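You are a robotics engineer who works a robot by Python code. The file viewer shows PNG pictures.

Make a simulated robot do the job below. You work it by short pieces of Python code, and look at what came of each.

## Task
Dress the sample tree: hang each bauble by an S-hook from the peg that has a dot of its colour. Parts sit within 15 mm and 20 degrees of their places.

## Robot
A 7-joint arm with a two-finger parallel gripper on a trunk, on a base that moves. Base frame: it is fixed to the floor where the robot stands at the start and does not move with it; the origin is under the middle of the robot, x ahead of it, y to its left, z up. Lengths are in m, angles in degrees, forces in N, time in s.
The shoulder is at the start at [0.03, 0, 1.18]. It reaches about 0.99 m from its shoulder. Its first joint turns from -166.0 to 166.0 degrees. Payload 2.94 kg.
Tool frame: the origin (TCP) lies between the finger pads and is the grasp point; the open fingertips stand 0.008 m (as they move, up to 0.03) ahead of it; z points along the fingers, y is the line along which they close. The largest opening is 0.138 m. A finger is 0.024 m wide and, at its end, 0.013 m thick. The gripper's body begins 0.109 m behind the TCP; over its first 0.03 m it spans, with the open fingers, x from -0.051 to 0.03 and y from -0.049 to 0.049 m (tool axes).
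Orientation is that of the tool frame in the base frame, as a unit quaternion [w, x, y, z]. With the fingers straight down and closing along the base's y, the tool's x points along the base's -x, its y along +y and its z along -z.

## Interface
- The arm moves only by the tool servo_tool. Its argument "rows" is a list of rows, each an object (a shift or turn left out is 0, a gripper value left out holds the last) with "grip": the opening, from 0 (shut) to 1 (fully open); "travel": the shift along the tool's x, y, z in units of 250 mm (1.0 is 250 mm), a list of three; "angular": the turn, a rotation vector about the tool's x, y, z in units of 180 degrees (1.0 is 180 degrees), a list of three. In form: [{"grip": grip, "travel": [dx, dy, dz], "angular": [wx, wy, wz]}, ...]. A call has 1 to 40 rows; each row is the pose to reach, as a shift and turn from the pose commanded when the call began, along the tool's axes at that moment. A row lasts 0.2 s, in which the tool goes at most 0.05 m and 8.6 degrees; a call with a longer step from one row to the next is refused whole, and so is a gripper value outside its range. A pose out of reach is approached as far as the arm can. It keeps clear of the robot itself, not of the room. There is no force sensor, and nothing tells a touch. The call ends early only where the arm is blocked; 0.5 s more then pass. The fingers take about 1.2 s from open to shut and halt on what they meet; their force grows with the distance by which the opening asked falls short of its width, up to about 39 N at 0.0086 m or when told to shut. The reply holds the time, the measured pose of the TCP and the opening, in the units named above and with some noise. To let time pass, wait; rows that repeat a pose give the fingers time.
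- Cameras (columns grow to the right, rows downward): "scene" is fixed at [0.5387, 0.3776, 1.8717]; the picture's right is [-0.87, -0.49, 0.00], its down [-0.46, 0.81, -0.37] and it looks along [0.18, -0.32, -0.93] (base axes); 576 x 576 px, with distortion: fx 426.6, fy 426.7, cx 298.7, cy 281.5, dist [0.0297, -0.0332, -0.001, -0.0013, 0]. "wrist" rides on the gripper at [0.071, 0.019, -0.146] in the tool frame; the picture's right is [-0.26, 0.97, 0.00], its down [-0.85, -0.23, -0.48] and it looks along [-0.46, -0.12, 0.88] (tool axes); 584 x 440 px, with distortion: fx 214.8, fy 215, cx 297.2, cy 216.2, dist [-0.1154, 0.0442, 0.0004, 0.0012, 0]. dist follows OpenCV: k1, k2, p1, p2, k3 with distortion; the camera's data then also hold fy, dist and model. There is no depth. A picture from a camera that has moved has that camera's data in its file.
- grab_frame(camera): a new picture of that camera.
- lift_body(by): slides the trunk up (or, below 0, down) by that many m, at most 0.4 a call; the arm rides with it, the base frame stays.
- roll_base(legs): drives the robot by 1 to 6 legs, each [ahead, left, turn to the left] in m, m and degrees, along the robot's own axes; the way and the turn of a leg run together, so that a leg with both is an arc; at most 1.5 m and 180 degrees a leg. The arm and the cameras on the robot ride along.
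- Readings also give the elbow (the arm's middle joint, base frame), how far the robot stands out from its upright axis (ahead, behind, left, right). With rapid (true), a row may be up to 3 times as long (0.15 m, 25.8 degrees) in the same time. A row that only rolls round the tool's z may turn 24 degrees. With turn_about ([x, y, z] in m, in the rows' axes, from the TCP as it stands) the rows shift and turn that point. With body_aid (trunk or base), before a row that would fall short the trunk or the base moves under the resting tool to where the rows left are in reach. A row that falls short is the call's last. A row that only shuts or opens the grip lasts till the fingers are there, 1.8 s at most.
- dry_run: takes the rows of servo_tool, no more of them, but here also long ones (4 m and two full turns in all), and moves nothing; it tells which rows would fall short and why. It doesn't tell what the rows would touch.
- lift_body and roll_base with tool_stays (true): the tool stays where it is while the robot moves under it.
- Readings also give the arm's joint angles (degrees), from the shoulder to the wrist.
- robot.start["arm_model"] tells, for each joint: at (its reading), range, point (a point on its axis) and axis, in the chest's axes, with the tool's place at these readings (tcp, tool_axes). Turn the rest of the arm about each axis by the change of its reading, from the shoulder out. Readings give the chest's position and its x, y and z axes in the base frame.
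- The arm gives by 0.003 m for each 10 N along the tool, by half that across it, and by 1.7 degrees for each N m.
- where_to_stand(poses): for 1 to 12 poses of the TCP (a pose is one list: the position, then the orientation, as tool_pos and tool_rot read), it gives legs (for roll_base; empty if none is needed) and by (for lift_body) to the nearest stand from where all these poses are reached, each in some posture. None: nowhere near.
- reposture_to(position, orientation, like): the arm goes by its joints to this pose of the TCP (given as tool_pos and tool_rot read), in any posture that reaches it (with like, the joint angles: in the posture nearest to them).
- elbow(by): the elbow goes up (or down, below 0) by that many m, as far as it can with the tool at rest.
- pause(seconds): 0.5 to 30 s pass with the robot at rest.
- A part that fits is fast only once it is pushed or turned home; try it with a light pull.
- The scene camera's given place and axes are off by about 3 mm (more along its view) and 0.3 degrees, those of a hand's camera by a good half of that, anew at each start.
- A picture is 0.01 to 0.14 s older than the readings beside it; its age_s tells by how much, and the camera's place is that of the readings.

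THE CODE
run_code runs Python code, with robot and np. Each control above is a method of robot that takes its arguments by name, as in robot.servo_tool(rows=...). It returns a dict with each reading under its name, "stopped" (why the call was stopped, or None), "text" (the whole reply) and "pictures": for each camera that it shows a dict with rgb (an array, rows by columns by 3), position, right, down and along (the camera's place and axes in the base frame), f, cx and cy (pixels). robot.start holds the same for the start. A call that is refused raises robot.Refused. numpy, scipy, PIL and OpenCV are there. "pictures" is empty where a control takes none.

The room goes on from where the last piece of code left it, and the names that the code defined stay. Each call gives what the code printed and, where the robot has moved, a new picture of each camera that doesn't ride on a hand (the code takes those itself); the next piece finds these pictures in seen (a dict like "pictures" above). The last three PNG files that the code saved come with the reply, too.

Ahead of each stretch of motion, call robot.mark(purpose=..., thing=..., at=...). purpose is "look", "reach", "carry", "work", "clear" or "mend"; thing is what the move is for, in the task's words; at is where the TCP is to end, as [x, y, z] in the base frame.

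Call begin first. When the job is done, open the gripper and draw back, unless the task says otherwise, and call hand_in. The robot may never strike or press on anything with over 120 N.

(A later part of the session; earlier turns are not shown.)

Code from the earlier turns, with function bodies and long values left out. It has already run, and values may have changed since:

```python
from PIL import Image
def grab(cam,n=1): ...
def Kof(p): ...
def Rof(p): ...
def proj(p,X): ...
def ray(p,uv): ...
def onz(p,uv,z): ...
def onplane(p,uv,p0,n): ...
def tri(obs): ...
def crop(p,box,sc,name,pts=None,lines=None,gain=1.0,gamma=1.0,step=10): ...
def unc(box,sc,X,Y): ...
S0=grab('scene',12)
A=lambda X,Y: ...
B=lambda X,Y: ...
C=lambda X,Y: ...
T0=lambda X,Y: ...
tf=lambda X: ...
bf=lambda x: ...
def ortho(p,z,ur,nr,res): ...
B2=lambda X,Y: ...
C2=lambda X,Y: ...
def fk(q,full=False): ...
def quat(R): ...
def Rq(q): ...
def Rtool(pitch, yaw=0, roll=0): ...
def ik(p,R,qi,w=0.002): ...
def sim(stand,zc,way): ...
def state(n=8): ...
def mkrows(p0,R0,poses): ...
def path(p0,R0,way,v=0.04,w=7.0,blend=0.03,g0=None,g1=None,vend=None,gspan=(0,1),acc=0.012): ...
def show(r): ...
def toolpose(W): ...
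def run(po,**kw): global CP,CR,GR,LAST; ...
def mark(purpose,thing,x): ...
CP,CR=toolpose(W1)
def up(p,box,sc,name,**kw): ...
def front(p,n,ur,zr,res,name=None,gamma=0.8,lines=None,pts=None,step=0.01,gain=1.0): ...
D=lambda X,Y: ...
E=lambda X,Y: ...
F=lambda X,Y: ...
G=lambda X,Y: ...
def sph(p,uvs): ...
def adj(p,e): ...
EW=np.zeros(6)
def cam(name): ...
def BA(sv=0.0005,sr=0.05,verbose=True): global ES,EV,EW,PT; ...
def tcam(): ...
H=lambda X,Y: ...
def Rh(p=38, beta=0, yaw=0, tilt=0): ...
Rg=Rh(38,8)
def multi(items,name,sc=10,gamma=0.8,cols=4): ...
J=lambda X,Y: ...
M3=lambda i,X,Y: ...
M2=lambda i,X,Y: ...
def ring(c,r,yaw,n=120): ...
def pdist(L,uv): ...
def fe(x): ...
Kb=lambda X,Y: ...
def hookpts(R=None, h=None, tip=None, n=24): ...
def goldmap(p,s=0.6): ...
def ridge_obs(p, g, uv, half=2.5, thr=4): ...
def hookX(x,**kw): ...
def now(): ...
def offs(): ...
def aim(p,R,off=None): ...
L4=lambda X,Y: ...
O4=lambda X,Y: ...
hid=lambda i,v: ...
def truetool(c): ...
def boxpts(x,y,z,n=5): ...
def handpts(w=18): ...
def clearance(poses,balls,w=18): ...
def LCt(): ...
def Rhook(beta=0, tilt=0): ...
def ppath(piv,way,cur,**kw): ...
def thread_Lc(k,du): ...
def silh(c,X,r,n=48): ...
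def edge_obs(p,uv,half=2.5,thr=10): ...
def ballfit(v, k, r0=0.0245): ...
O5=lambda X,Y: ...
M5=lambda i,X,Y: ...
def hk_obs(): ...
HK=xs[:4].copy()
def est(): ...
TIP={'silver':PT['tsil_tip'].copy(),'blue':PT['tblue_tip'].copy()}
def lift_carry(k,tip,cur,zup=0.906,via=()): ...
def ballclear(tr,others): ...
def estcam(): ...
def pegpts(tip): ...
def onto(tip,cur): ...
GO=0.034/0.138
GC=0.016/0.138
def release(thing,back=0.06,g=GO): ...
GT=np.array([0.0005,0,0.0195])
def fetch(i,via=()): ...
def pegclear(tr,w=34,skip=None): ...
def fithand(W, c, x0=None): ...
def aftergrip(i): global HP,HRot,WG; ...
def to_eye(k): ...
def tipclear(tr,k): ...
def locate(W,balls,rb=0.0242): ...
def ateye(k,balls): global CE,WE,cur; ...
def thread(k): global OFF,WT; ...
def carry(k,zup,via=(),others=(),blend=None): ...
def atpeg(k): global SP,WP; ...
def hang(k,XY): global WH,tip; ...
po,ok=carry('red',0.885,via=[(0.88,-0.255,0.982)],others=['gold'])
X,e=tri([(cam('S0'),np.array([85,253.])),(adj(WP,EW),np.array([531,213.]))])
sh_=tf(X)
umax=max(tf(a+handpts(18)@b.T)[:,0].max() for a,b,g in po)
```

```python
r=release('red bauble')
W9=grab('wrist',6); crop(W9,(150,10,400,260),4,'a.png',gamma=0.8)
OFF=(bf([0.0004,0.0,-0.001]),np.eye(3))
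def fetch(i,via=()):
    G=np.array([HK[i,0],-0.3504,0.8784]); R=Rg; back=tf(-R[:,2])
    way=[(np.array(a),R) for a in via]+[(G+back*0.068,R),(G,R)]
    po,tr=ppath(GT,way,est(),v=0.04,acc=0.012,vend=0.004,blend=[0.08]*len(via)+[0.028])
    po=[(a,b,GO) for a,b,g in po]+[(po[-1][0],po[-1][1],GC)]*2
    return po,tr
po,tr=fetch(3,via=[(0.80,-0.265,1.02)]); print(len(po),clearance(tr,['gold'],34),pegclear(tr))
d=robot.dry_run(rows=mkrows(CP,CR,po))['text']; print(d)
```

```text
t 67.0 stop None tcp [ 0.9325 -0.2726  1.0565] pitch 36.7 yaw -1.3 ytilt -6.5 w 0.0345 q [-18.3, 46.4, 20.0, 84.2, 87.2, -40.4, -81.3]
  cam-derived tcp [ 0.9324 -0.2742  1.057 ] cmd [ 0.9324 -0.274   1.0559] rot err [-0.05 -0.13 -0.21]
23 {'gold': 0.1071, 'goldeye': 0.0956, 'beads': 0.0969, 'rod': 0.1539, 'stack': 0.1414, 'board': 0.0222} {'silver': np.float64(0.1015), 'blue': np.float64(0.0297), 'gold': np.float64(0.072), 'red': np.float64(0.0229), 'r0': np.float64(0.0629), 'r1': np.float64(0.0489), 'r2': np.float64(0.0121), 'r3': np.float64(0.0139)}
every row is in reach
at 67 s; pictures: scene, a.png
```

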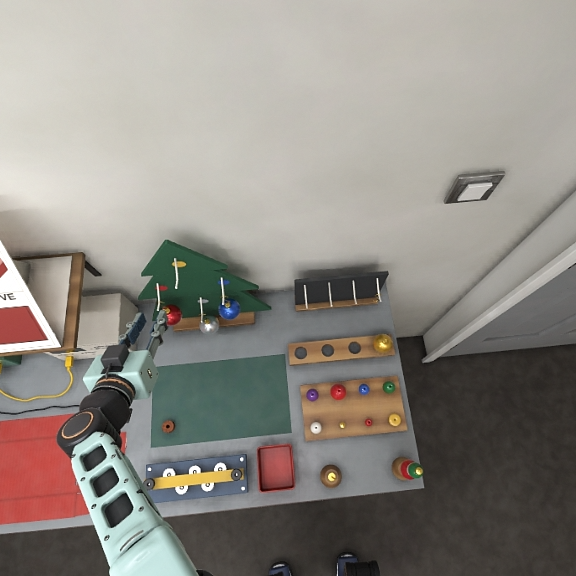

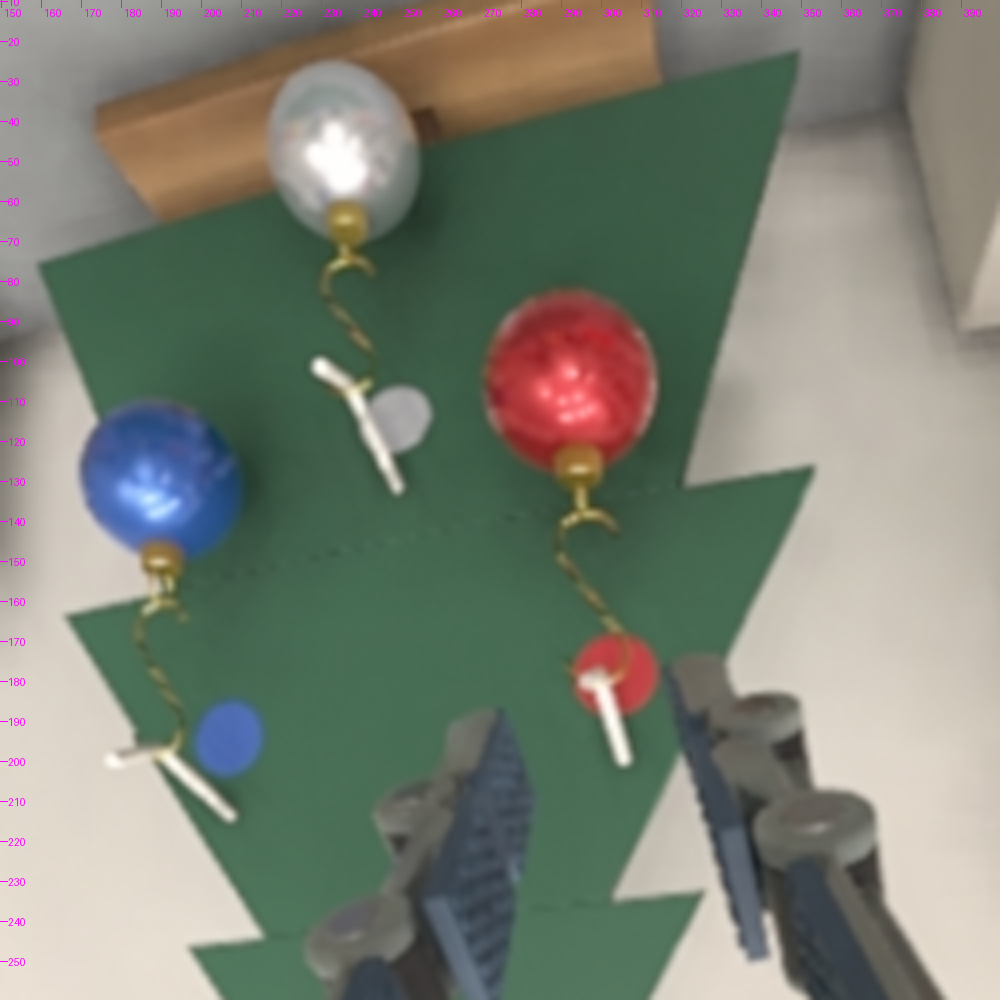

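```python
HK[3,0]=0.4262
po,tr=fetch(3,via=[(0.80,-0.265,1.02)])
mark('reach','S-hook',tf(po[-1][0])); r=run(po); aftergrip(3)
```

```text
t 72.6 stop None tcp [ 0.4294 -0.3336  0.8895] pitch 37.6 yaw 0.2 ytilt -7.9 w 0.018 q [37.7, 67.0, 26.5, 78.8, 2.1, -11.8, -42.7]
  cam-derived tcp [ 0.4289 -0.3347  0.8899] cmd [ 0.4275 -0.3353  0.8917] rot err [-0.1  -0.23  0.14]
hook [ 0.4261 -0.3506  0.8794] [ 1.6012 -1.804   1.767 ] 64 15.526808700107747
HP [-0.0004 -0.0003  0.0191] Lc [0.0263 0.0055 0.0388]
at 73 s; pictures: scene, a.png
```

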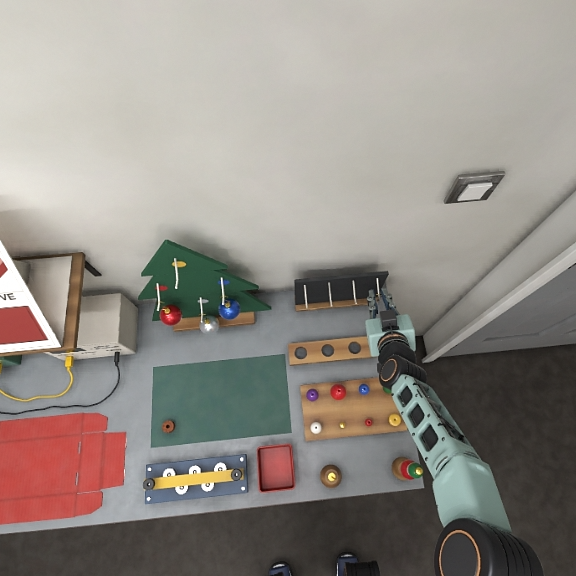

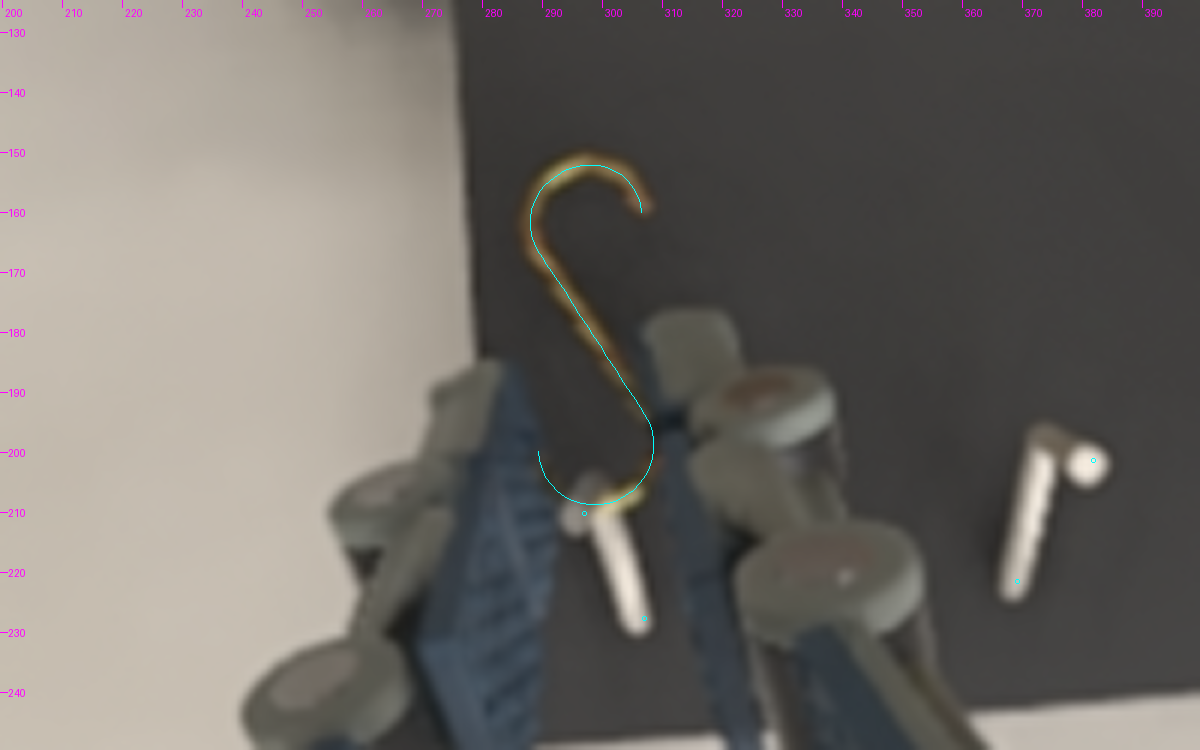

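```python
po,tr=to_eye('gold'); cl=clearance(tr,['gold']); print(cl,tipclear(tr,'gold'))
d=robot.dry_run(rows=mkrows(CP,CR,po))['text']; print(d)
if d.startswith('every') and cl['rod']>0.03 and cl['stack']>0.03:
    mark('carry','S-hook',tf(po[-1][0])); r=run(po); ateye('gold',['gold'])
```

```text
{'gold': 0.0182, 'goldeye': 0.0043, 'beads': 0.0338, 'rod': 0.0404, 'stack': 0.0887, 'board': 0.0227} [0.0353, 0.0257, 0.0184, 0.013, 0.0078, 0.0077, 0.0083]
every row is in reach
t 76.1 stop None tcp [ 0.4331 -0.2394  0.8504] pitch 25.5 yaw 7.7 ytilt -54.3 w 0.018 q [8.9, 66.0, -2.1, 99.0, 29.1, -50.2, -70.3]
  cam-derived tcp [ 0.4343 -0.2403  0.8489] cmd [ 0.4338 -0.24    0.8503] rot err [-0.   -0.08  0.05]
located [ 0.05 -0.57 -0.15 -0.01 -0.    0.  ] 0.024215990514789197 37 7.7
tip-eye [-0.0075  0.0011  0.0008] tool vs est [-0.0003  0.0003 -0.0005]
at 76 s; pictures: scene, a.png, b.png
```

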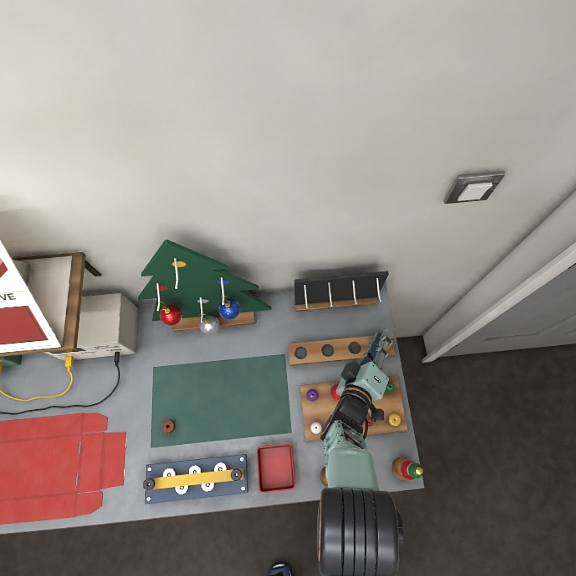

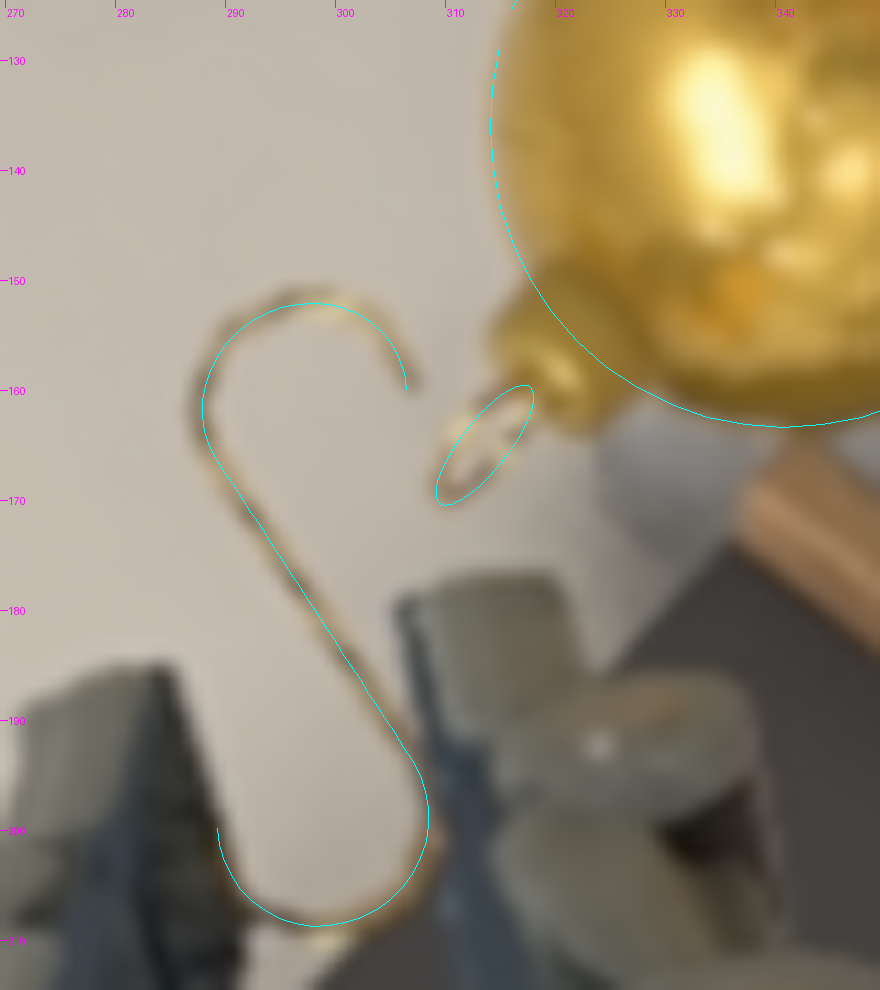

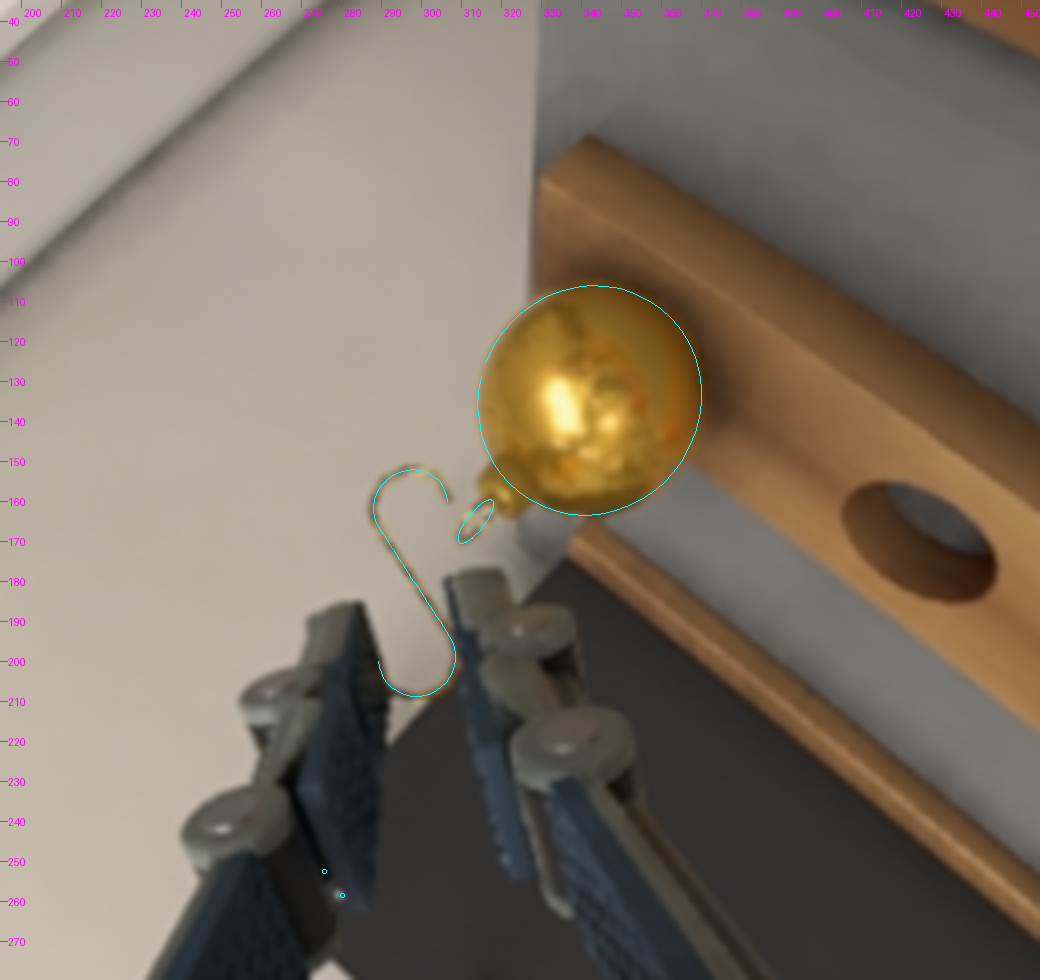

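```python
thread('gold')
po,ok=carry('gold',0.885,via=[(0.825,-0.255,1.088)],others=[])
```

```text
t 77.5 stop None tcp [ 0.4483 -0.2414  0.8497] pitch 25.7 yaw 7.8 ytilt -54.1 w 0.018 q [7.5, 65.8, -1.8, 99.3, 30.8, -50.5, -70.9]
  cam-derived tcp [ 0.4479 -0.2406  0.8496] cmd [ 0.4474 -0.2407  0.8507] rot err [-0.05 -0.24  0.01]
32 {'beads': 0.035, 'rod': 0.0446, 'stack': 0.0745, 'board': 0.0662} ball-stand {} ball-pegs {'silver': 0.1116, 'blue': 0.0316, 'gold': 0.0576, 'red': 0.0497} ball-hung {'silver': 0.1814, 'blue': 0.0721, 'red': 0.1017} hand-pegs {'silver': np.float64(0.1849), 'blue': np.float64(0.0771), 'gold': np.float64(0.01), 'red': np.float64(0.1058), 'r0': np.float64(0.1106), 'r1': np.float64(0.0923), 'r2': np.float64(0.0751), 'r3': np.float64(0.0602)}
every row is in reach
at 78 s; pictures: scene, a.png
```

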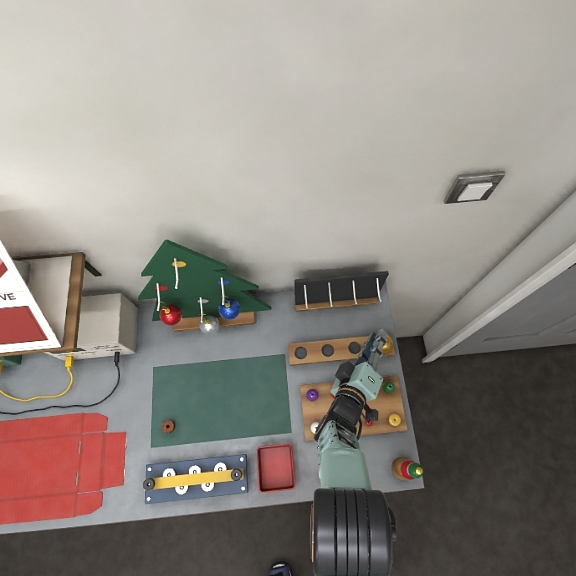

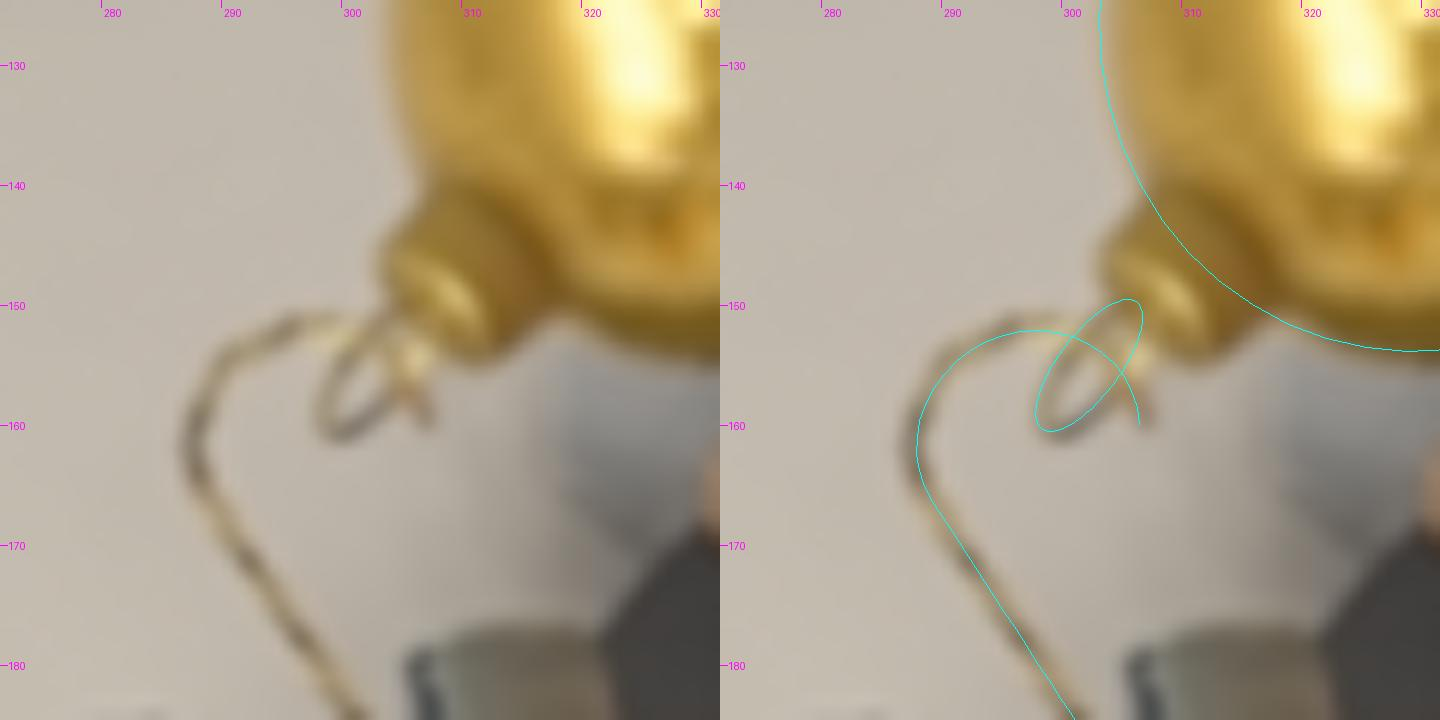

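```python
mark('carry','gold bauble',tf(po[-1][0])); r=run(po); atpeg('gold')
```

```text
t 84.2 stop None tcp [ 0.8619 -0.2757  1.1433] pitch 35.8 yaw -2.1 ytilt -9.9 w 0.018 q [-17.0, 34.4, 13.0, 88.1, 100.4, -35.5, -96.6]
  cam-derived tcp [ 0.8611 -0.2761  1.1446] cmd [ 0.8613 -0.2777  1.1452] rot err [ 0.06  0.1  -0.06]
at 84 s; pictures: scene, b.png, c.png, a.png
```

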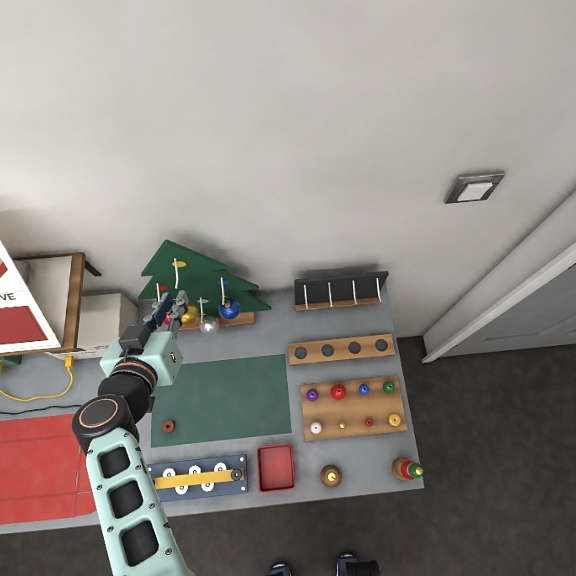

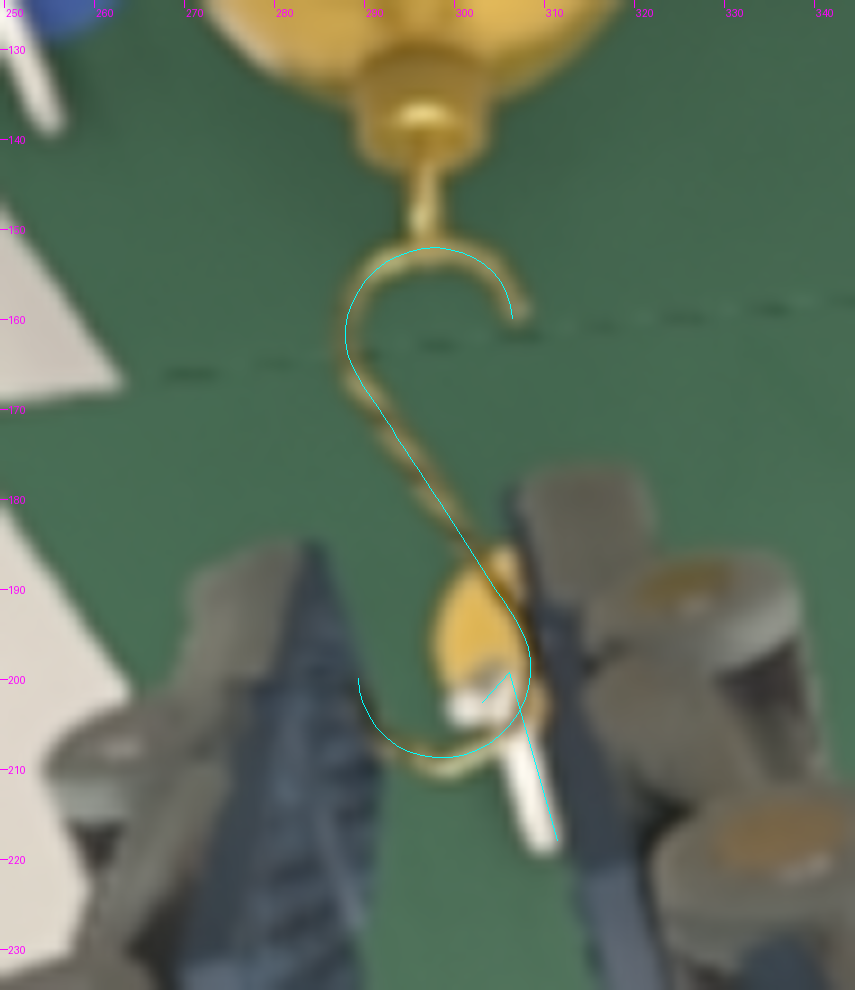

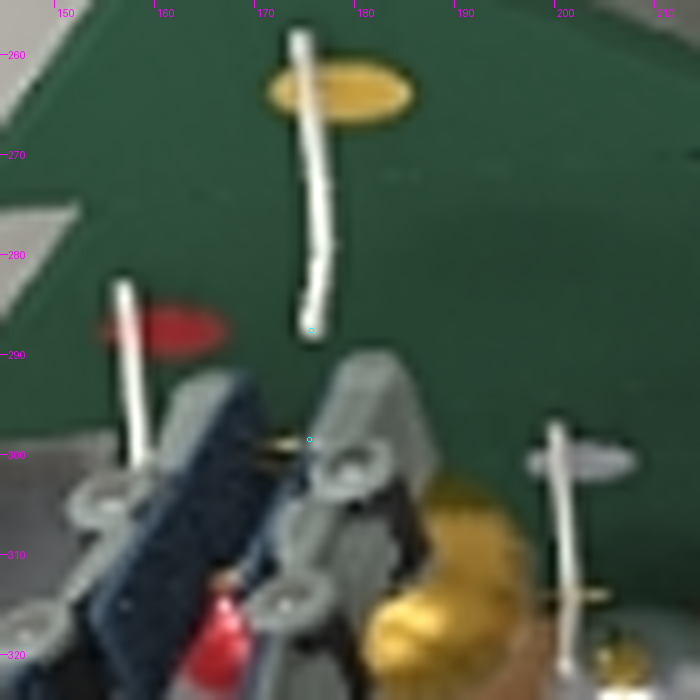

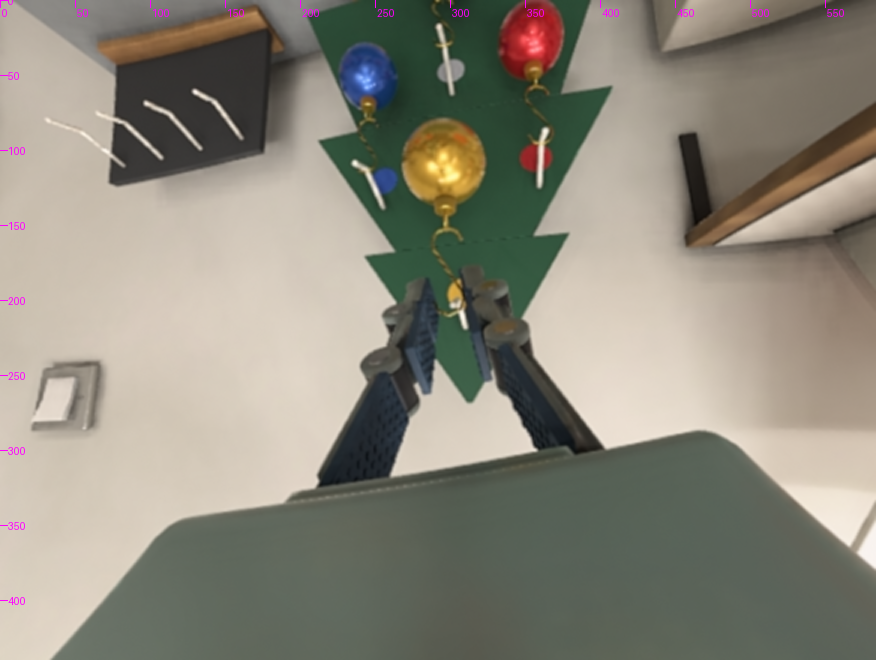

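```python
hang('gold',(469,705))
```

```text
[ 0.8572 -0.315   1.132 ] [ 0.8587 -0.315   1.1319]
9 0.0229 {'silver': np.float64(0.2617), 'blue': np.float64(0.1659), 'red': np.float64(0.1601)}
t 86.3 stop None tcp [ 0.8603 -0.3194  1.1308] pitch 35.8 yaw -2.1 ytilt -9.9 w 0.018 q [-15.2, 41.1, 13.7, 78.8, 102.2, -35.1, -101.9]
  cam-derived tcp [ 0.86   -0.3213  1.1317] cmd [ 0.8598 -0.321   1.1311] rot err [ 0.   -0.06 -0.04]
at 86 s; pictures: scene, b.png, c.png
```

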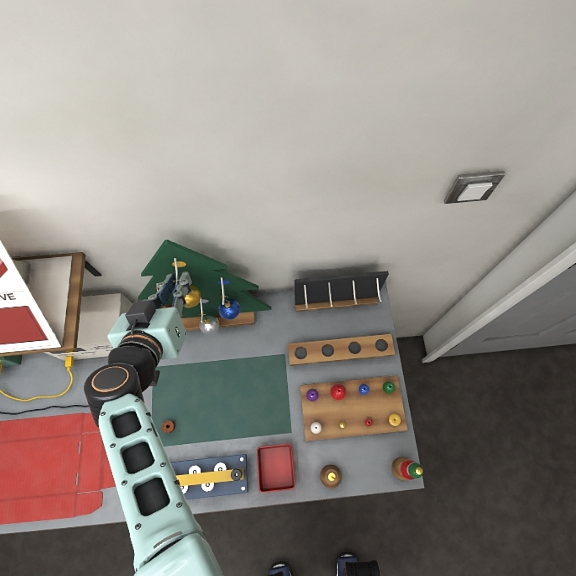

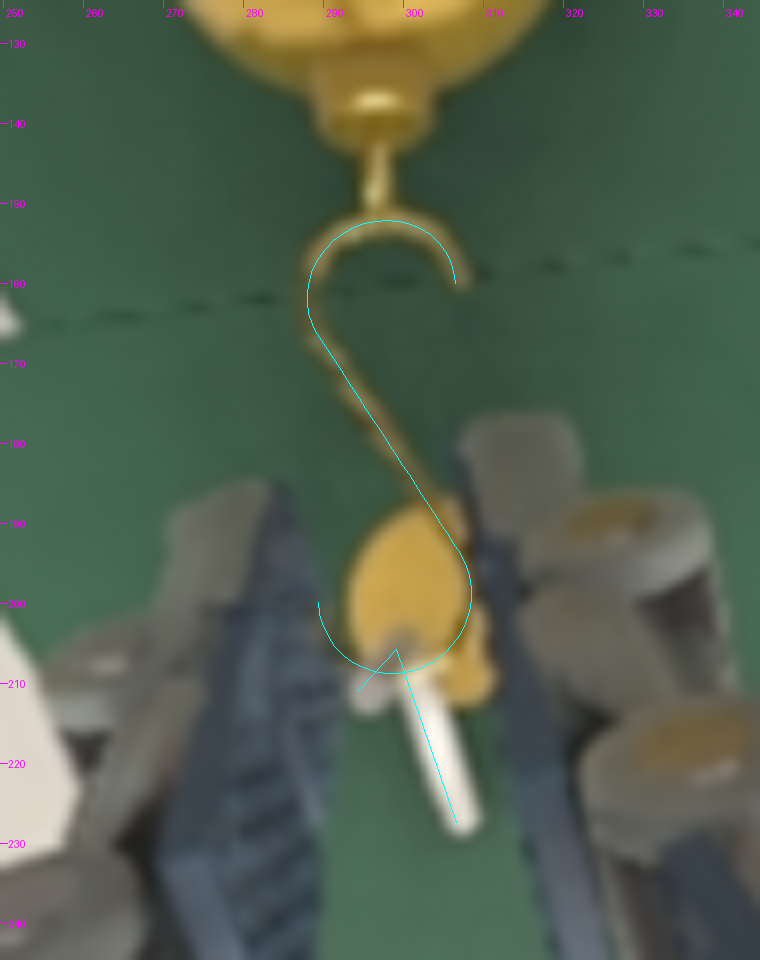

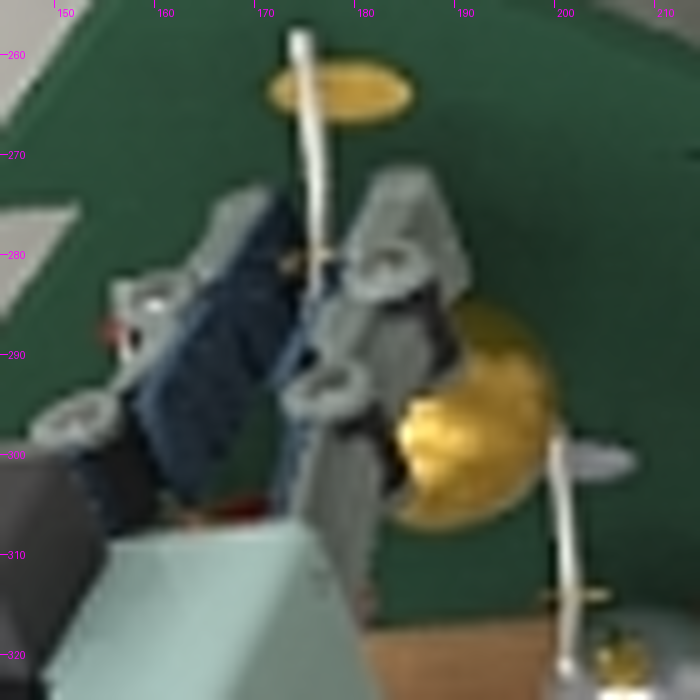

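```python
p1=CP-CR[:,2]*0.06; p2=bf([0.86,-0.16,1.165])
pp=path(CP,CR,[(p1,CR),(p2,CR)],v=0.03,acc=0.01,blend=0.025)
po=[(CP.copy(),CR.copy(),GO)]+[(a,b,GO if np.linalg.norm(a-CP)<0.05 else 1.0) for a,b,_ in pp]
d=robot.dry_run(rows=mkrows(CP,CR,po))['text']; print(d)
mark('clear','gold bauble',tf(p2)); r=run(po)
WF=grab('wrist',10); SF=grab('scene',10); c=estcam(); c['rgb']=WF['rgb']
front(c,-0.336,(0.74,0.98),(0.77,1.16),0.00035,'a.png',step=0.02)
crop(SF,(130,230,280,345),7,'b.png')
df=np.abs(SF['rgb']-S0['rgb']).mean(2); Image.fromarray(np.clip(df*4,0,255).astype(np.uint8)).resize((864,864)).save('c.png')
```

```text
every row is in reach
t 88.9 stop None tcp [ 0.8619 -0.1581  1.1664] pitch 35.8 yaw -1.8 ytilt -9.8 w 0.1378 q [-20.0, 18.5, 15.3, 109.8, 96.7, -38.5, -84.8]
  cam-derived tcp [ 0.8611 -0.1587  1.1652] cmd [ 0.86  -0.16   1.165] rot err [-0.01  0.13  0.13]
at 89 s; pictures: scene, a.png, b.png, c.png
```

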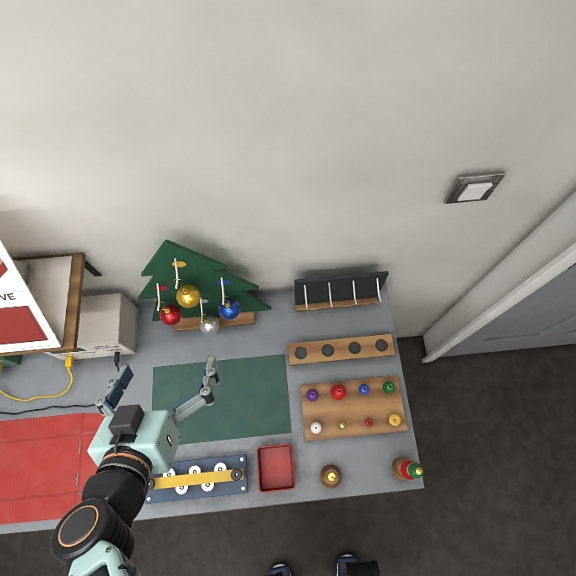

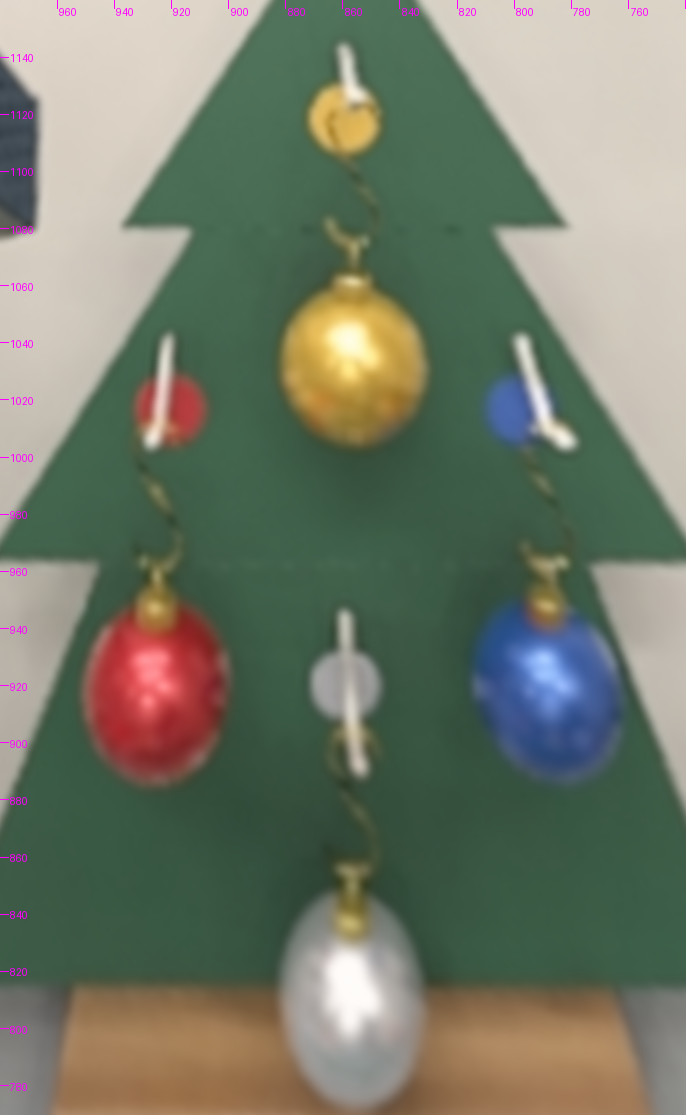

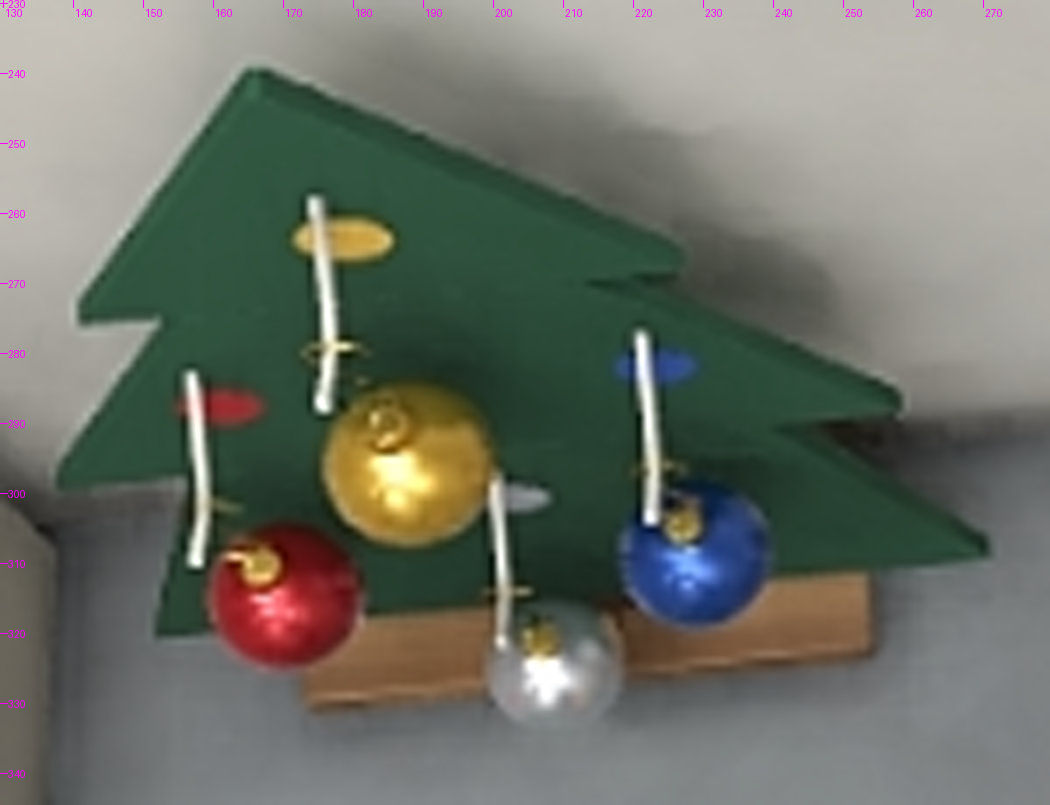

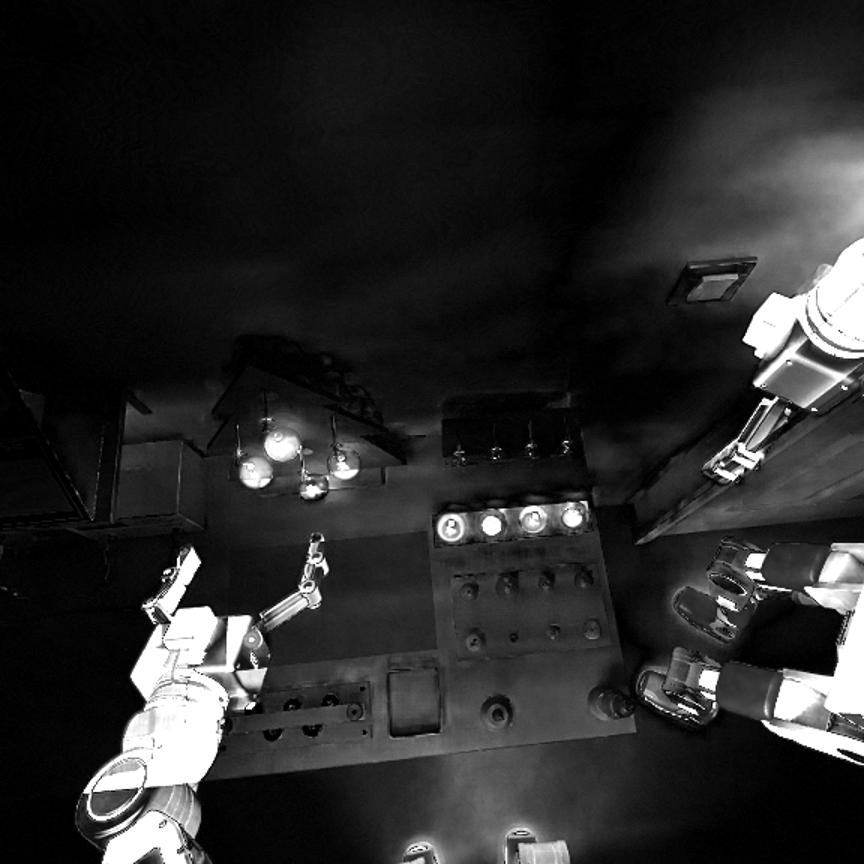

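Request:
hand_in()

```text
Handed in.
```

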